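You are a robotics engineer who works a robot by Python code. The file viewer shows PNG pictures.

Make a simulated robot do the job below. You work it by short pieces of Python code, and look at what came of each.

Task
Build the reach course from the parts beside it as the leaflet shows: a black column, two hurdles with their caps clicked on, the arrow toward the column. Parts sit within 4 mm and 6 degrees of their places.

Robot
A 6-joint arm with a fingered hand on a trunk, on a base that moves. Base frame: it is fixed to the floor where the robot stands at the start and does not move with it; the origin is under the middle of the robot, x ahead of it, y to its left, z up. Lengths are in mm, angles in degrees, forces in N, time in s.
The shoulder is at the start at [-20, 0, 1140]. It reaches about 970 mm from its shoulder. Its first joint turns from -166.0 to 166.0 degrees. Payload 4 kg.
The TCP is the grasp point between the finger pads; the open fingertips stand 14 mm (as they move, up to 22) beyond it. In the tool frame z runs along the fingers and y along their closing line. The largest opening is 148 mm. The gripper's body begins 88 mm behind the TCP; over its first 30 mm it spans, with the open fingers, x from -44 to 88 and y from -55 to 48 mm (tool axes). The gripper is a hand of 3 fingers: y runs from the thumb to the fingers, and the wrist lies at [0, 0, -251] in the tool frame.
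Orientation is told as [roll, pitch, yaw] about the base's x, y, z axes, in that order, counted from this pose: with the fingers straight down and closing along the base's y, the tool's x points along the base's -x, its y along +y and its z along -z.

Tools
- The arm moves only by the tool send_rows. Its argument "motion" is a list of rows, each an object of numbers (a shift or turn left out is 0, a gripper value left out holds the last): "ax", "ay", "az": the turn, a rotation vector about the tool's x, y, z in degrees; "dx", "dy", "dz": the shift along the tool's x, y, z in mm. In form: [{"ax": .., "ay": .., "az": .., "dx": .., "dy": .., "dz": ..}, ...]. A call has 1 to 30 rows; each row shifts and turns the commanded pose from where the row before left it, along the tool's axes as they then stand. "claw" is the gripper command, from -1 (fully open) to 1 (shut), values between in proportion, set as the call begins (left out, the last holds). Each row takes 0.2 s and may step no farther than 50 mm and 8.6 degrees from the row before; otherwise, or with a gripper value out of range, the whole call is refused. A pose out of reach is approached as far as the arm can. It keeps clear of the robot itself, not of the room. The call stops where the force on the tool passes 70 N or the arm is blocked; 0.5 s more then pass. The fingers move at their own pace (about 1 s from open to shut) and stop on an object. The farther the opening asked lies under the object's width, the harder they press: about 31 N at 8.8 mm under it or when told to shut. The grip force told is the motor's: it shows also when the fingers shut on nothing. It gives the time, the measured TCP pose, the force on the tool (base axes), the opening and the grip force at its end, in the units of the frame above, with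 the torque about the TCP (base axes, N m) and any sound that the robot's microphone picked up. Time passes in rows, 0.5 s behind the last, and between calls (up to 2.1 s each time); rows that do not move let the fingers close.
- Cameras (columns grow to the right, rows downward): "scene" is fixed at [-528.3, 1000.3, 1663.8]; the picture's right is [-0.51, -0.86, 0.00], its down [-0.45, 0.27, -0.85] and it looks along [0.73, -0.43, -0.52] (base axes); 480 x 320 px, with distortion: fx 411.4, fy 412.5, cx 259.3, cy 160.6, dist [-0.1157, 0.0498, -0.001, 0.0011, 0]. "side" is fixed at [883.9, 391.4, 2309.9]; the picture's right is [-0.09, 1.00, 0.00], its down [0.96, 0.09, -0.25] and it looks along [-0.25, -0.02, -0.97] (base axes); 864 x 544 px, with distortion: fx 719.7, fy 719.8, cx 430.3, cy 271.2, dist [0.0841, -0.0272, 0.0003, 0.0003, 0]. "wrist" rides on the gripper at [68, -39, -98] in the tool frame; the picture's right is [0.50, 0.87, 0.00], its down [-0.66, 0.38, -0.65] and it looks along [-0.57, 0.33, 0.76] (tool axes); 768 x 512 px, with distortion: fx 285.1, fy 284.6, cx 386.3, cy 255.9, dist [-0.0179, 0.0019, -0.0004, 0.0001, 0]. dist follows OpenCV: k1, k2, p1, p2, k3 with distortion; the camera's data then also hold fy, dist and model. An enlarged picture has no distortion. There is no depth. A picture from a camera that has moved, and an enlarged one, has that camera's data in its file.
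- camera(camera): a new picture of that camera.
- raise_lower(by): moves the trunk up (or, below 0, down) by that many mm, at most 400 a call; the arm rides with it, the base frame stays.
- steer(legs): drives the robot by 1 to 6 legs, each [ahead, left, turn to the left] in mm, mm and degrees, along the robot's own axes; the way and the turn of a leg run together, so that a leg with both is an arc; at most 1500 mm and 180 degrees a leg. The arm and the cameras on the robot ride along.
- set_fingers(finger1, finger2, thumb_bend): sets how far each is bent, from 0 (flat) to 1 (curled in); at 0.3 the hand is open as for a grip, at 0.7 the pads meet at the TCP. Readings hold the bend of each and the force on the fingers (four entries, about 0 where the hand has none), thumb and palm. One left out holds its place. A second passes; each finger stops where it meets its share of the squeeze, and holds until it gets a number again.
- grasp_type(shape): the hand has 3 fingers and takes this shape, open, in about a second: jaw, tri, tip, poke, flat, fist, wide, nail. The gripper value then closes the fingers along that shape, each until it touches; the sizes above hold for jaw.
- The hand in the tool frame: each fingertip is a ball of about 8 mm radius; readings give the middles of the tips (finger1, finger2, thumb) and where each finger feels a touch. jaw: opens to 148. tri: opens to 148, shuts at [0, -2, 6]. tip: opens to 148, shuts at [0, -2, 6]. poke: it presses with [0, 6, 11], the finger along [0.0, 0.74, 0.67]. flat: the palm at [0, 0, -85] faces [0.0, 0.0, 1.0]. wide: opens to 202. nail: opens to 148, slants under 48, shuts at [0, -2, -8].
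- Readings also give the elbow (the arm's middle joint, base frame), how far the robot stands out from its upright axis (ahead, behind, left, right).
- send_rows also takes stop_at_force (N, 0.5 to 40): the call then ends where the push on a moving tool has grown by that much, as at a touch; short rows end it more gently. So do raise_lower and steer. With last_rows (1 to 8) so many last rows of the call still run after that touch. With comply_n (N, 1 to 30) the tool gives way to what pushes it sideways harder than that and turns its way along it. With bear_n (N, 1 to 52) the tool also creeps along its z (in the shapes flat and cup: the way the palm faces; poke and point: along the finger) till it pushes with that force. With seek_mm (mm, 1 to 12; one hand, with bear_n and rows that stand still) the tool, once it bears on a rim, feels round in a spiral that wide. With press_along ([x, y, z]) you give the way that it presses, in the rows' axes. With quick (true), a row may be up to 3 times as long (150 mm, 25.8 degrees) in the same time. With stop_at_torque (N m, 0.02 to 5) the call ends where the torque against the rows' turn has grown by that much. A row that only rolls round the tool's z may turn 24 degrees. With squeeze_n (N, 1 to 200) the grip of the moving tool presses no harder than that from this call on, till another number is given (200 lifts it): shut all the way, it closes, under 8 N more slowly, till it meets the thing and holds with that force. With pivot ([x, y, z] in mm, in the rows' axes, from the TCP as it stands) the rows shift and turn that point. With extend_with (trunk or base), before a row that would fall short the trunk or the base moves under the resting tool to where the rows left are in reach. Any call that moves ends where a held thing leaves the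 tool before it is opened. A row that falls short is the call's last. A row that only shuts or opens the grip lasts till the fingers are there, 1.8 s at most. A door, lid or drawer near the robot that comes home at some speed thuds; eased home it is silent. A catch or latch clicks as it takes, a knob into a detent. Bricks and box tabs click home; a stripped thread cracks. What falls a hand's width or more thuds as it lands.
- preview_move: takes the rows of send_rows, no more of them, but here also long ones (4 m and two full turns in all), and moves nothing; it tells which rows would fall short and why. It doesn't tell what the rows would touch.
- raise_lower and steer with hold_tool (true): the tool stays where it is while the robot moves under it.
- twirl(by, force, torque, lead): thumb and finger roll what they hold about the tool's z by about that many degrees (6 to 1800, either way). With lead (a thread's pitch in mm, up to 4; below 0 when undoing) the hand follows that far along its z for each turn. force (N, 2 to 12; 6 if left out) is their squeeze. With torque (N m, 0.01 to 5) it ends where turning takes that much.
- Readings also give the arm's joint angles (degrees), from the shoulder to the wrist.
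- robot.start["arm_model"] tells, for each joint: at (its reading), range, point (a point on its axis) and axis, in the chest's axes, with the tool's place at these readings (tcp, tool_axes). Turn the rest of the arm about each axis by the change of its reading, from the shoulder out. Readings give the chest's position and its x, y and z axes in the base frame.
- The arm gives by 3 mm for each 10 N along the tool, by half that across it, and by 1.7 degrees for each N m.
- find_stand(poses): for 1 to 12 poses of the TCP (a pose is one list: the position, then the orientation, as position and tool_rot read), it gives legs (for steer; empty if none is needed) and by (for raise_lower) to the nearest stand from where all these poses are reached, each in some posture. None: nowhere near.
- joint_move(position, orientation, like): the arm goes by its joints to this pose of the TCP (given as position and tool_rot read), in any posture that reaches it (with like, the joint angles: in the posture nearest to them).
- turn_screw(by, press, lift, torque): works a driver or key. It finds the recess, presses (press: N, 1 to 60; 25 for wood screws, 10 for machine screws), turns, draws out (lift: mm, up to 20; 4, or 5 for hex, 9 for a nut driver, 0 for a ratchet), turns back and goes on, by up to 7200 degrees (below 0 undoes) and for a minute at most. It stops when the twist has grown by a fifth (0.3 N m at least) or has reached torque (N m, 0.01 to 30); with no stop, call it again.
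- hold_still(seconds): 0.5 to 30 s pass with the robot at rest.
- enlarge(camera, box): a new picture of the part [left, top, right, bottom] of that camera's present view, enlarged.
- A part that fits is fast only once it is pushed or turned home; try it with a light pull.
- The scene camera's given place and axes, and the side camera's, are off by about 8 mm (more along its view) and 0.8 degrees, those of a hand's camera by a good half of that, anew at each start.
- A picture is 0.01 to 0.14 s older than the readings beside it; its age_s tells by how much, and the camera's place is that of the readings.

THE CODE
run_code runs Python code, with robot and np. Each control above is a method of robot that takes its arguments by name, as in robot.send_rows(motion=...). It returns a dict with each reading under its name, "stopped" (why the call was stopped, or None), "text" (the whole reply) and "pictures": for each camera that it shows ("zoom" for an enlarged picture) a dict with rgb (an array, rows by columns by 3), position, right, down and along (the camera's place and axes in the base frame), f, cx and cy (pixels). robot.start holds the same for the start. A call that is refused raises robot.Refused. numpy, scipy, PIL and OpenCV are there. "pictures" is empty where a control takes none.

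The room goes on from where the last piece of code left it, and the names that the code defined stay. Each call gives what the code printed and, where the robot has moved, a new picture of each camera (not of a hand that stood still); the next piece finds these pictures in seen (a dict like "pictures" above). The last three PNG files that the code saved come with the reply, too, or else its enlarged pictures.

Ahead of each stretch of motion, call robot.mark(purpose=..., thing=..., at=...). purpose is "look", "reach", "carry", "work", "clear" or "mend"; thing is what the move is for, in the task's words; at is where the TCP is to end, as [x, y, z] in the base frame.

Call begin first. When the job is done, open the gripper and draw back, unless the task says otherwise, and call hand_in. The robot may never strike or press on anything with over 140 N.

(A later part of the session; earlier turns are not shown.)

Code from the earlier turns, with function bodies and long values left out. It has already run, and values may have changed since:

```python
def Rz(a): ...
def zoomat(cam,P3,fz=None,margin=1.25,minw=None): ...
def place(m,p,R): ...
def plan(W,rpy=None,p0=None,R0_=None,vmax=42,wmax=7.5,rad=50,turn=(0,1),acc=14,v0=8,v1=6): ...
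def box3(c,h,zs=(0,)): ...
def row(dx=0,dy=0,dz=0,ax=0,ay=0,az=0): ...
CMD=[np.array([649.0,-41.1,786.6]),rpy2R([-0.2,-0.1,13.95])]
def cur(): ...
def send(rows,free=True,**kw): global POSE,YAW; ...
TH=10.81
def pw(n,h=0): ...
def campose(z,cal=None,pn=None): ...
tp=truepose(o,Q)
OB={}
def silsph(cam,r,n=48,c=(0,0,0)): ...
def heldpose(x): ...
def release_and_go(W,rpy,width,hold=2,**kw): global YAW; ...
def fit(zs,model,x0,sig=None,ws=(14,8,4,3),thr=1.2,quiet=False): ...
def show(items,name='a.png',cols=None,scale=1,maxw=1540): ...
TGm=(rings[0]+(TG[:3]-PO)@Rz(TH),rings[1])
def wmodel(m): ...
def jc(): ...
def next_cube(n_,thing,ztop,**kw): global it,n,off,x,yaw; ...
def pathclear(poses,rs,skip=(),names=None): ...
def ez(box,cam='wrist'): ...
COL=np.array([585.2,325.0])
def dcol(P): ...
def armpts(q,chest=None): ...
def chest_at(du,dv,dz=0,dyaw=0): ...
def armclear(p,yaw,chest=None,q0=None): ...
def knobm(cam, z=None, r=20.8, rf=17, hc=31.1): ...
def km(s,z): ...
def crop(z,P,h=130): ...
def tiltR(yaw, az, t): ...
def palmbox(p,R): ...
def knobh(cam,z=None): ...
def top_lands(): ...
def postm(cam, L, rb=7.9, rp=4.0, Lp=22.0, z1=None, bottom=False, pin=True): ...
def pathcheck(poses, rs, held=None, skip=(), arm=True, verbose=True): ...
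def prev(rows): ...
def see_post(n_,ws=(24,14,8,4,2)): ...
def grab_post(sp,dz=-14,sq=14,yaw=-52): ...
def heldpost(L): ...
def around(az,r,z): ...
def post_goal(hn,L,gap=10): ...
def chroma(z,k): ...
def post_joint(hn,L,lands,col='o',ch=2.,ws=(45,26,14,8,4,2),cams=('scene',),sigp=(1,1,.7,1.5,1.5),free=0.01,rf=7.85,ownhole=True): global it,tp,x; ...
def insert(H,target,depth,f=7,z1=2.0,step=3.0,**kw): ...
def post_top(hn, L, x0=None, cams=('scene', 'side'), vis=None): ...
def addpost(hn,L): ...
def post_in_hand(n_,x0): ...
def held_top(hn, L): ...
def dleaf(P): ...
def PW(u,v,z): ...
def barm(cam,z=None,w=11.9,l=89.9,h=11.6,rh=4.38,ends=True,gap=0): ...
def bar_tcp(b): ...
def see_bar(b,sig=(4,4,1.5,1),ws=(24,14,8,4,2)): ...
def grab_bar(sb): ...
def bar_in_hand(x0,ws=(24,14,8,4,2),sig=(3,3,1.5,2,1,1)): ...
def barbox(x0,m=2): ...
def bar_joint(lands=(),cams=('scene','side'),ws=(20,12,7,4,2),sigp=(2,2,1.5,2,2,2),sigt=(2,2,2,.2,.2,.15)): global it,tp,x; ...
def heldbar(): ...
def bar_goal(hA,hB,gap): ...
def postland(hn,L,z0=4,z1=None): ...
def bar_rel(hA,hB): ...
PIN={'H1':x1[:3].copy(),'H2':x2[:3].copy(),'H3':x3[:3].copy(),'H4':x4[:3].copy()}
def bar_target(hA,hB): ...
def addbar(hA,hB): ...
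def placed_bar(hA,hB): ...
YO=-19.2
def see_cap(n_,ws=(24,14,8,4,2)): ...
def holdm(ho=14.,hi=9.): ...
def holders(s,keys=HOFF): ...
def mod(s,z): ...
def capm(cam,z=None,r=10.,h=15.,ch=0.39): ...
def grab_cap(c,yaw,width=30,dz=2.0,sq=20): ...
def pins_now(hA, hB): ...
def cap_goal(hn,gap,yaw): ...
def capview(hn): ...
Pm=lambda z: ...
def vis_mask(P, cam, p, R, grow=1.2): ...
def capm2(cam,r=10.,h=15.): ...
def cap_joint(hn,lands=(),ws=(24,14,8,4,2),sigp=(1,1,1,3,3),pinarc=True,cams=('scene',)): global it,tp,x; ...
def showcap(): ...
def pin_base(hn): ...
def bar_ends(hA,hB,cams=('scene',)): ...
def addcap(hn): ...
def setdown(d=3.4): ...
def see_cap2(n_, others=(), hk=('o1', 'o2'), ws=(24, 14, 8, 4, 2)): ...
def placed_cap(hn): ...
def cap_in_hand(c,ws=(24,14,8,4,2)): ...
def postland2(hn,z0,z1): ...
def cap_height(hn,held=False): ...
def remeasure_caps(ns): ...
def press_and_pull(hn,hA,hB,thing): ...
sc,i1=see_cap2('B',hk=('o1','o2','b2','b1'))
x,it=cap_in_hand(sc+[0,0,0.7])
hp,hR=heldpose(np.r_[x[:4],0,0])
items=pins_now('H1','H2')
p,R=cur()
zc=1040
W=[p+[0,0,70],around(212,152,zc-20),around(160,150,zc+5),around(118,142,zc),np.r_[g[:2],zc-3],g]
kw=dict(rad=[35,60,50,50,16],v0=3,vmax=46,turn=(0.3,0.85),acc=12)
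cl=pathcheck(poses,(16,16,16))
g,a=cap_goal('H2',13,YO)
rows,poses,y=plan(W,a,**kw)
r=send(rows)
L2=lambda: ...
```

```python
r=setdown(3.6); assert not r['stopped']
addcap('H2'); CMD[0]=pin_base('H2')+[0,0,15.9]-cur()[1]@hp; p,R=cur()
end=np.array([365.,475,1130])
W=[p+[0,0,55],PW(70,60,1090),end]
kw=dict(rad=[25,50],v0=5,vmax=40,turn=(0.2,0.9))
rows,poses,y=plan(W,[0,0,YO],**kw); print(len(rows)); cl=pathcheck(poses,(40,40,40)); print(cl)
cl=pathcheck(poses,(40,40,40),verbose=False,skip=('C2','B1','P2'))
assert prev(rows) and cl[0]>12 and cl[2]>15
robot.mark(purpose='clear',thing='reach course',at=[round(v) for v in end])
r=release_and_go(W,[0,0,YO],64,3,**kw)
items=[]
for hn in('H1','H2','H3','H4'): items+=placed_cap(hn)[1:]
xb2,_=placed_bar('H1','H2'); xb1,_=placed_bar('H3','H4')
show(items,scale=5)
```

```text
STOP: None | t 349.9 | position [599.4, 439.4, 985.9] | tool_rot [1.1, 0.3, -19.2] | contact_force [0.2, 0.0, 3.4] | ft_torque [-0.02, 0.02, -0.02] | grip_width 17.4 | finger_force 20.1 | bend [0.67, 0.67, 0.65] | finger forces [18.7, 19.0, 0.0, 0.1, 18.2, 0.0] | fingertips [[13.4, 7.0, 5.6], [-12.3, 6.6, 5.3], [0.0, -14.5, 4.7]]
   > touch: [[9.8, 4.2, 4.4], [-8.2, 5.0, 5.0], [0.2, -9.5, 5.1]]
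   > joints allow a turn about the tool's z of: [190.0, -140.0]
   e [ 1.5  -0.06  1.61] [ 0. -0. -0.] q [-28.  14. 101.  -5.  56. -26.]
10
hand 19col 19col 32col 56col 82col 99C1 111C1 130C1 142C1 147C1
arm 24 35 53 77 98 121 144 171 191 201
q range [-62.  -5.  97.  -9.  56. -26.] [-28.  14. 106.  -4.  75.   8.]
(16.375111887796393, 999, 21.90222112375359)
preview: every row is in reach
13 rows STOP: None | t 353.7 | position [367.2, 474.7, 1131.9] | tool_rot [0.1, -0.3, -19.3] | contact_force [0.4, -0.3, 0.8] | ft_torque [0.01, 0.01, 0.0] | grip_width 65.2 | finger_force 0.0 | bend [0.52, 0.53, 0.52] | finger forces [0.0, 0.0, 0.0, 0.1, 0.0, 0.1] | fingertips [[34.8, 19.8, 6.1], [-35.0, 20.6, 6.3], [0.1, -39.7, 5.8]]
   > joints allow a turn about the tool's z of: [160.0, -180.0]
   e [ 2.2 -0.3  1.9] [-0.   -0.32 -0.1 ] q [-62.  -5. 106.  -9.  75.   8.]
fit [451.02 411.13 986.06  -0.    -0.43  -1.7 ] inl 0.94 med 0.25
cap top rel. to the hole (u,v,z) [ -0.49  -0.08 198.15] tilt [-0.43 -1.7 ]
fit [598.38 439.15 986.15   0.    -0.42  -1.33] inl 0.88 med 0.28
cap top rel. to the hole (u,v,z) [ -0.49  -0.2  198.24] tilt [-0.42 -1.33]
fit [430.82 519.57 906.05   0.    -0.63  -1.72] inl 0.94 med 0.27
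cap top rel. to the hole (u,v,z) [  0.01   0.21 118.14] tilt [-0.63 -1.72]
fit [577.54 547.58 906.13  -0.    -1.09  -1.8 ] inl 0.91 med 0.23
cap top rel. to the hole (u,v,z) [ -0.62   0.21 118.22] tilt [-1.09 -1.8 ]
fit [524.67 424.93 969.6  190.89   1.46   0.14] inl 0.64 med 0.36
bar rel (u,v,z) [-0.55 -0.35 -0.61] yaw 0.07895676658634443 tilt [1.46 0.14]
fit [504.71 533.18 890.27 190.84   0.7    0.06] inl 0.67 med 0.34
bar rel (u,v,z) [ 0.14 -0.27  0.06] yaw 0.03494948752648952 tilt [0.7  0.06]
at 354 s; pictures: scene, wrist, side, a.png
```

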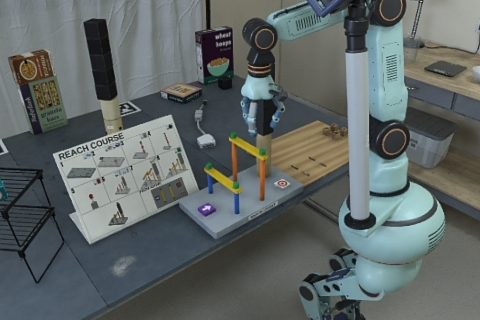

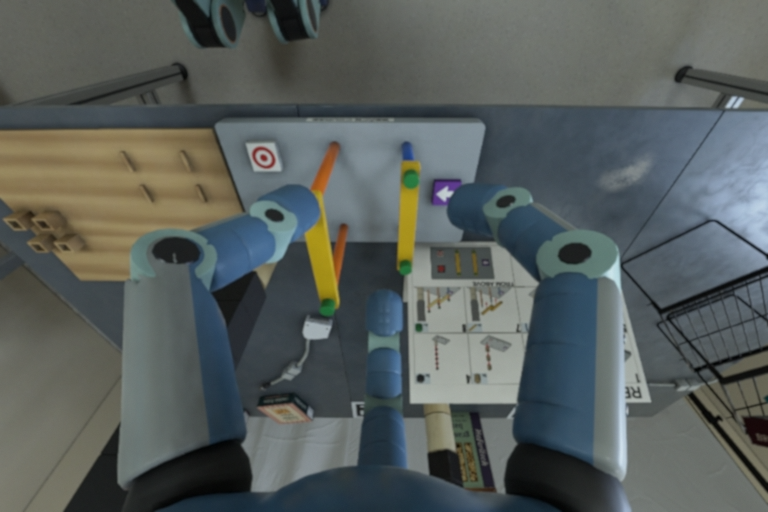

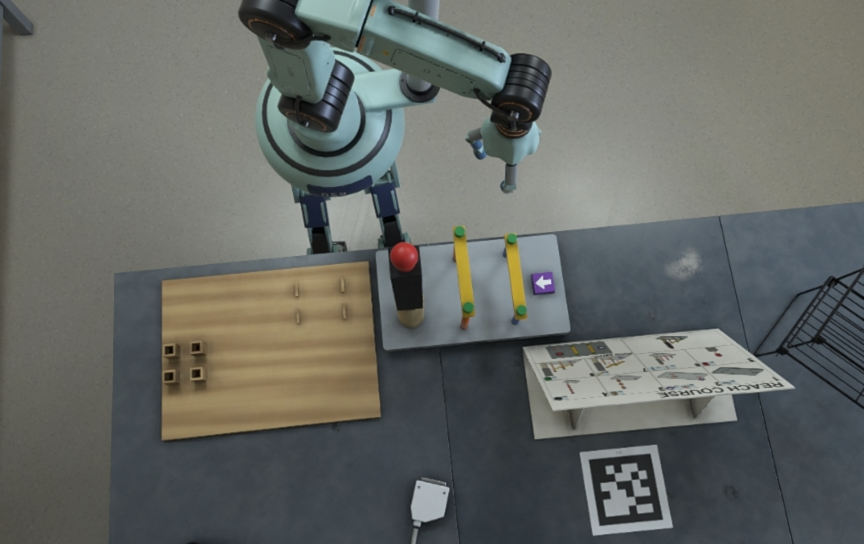

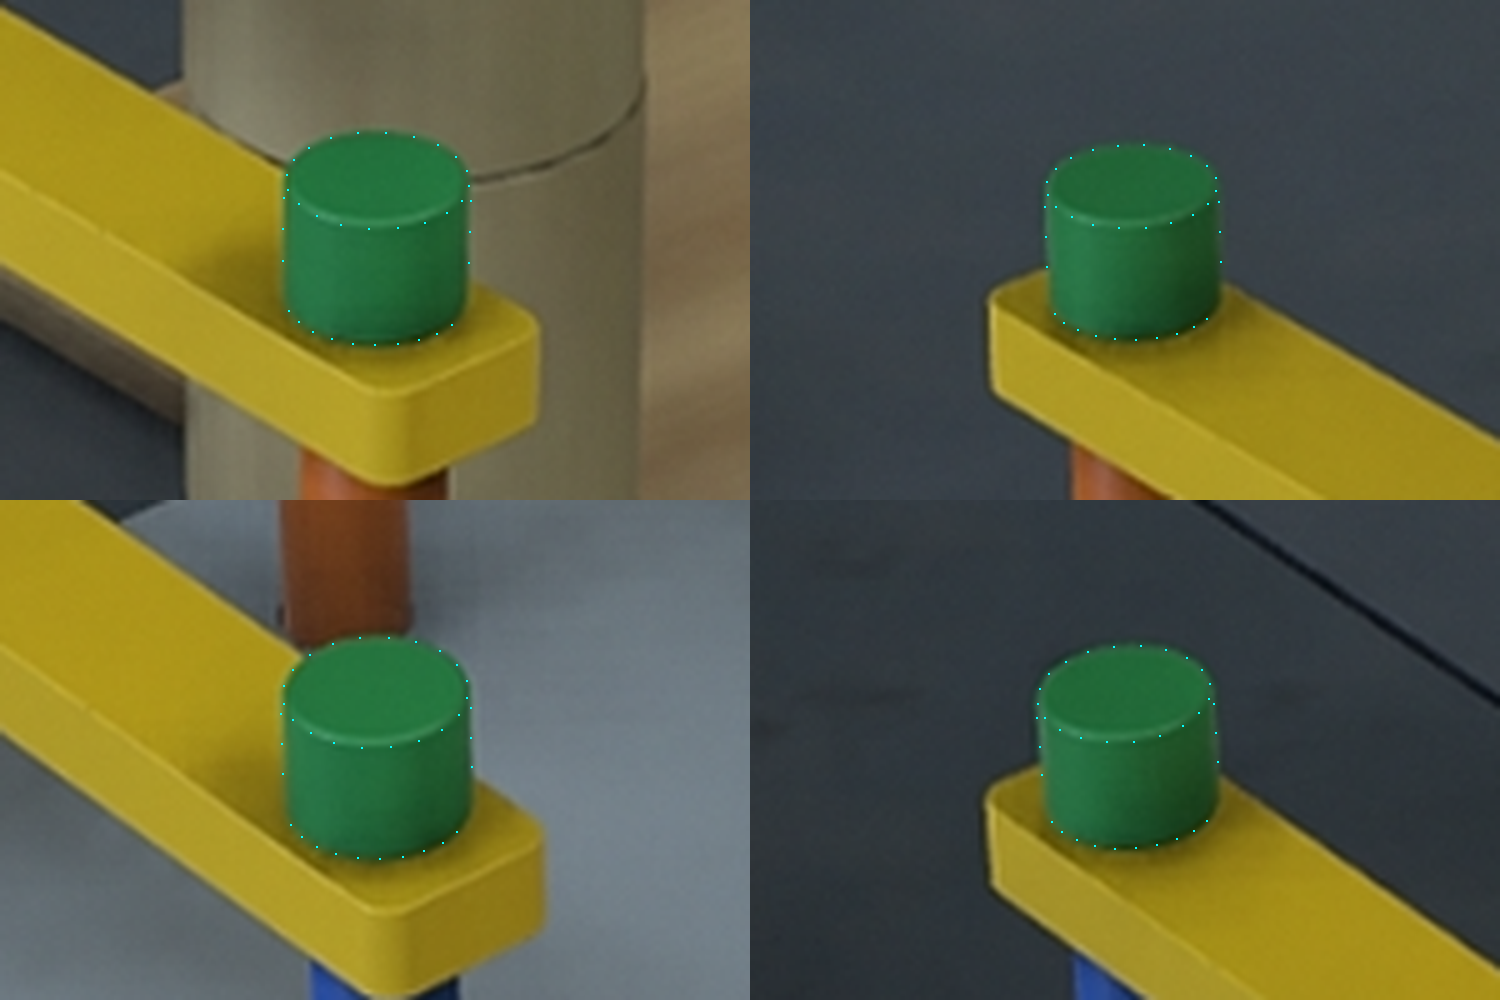

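```python
zS=zoomat('side',np.array([PW(-40,-180,788),PW(190,230,788),PW(-40,230,788),PW(190,-180,788),[*COL,1270]]),margin=1.1)
zC=zoomat('scene',np.array([PW(-40,-180,766),PW(190,230,788),PW(-40,230,766),PW(190,-180,788),[*COL,1100]]),margin=1.05)
zL=ez([45,110,225,230],'scene'); zW=ez([400,235,560,342])
zk=zoomat('side',box3([*COL,1249],28,(24,-45)))
s=fit([zk],lambda s,z:place(silsph(campose(z)[0]-[*COL,1248.8],21.0,60),np.r_[s,1248.8],np.eye(3)),COL,[5,5],ws=(10,6,3,2)); print('knob rel. to stud',(np.r_[s,0]-pw('stud')*[1,1,0])@Rz(TH))
zt=zoomat('side',box3(pw('PT'),30,(0,10))); m=wmodel(TGm)
s=fit([zt],lambda s,z:(m[0]+np.r_[s,0],m[1]),[0,0],[5,5],ws=(8,4,2)); print('target tile shift',s)
zW['rgb']=zW['rgb'][::-1,::-1].copy()
show([(zS,None),(zC,None),(zL,None),(zW,None)])
```

```text
fit [584.91 325.9 ] inl 0.97 med 0.20
knob rel. to stud [0.05 1.09 0.  ]
fit [ 1.14 -0.38] inl 0.21 med 0.67
target tile shift [ 1.14 -0.38]
at 354 s; pictures: a.png
```

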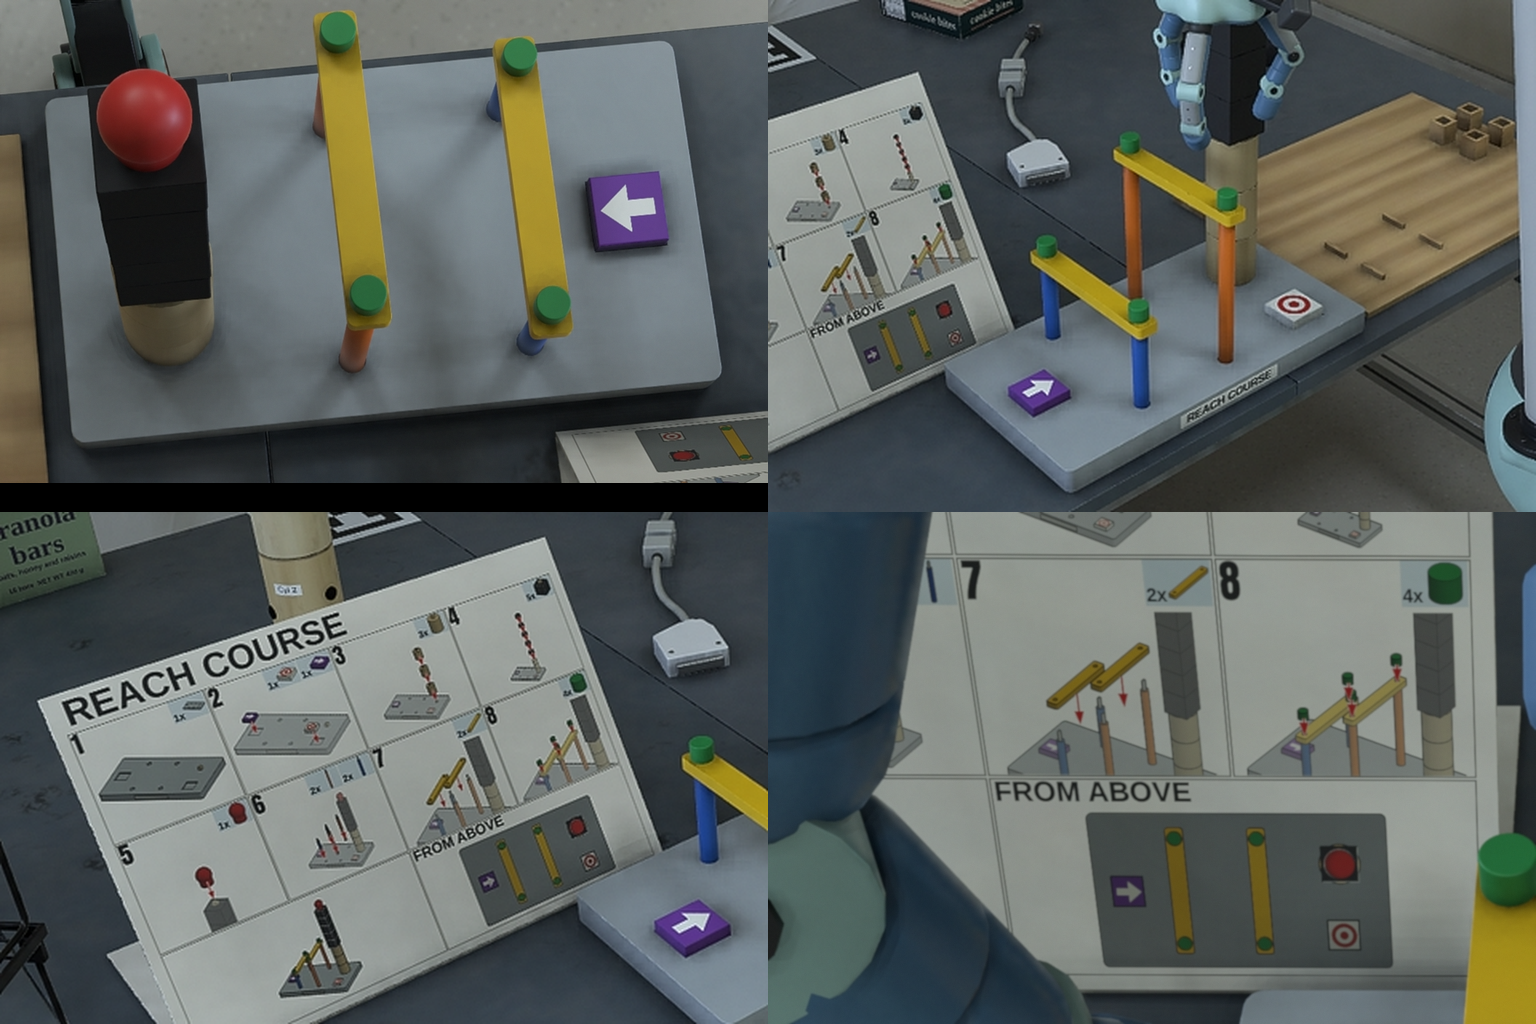

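```python
zt=zoomat('scene',box3(pw('PT'),30,(0,10))); m=wmodel(TGm)
s=fit([zt],lambda s,z:(m[0]+np.r_[s,0],m[1]),[0,0],[5,5],ws=(6,4,2)); print('target tile shift',s,'centre rel. pocket',(m[0].mean(0)+np.r_[s,0]-pw('PT'))@Rz(TH))
za=zoomat('scene',box3(pw('PA'),30,(0,10)))
show([(crop(zt,pw('PT',5),70),None),(crop(za,pw('PA',5),70),None)],scale=3.5)
```

```text
fit [ 0.06 -0.2 ] inl 1.00 med 0.18
target tile shift [ 0.06 -0.2 ] centre rel. pocket [ 0.06  0.17 11.23]
at 354 s; pictures: a.png
```

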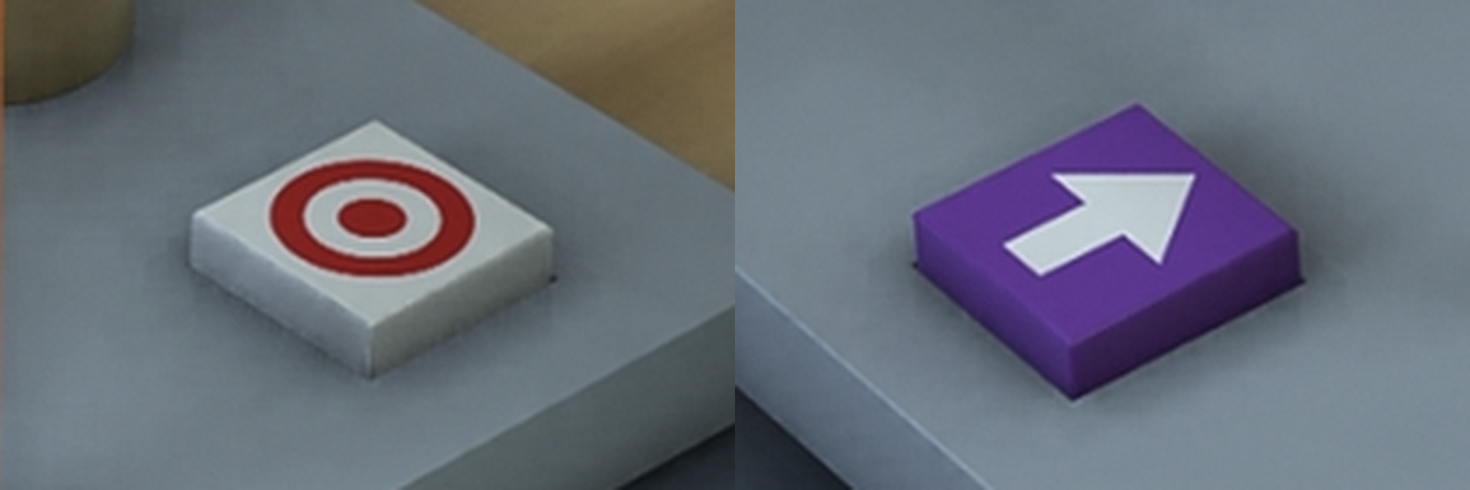

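Request:
hand_in()

```text
Handed in.
```

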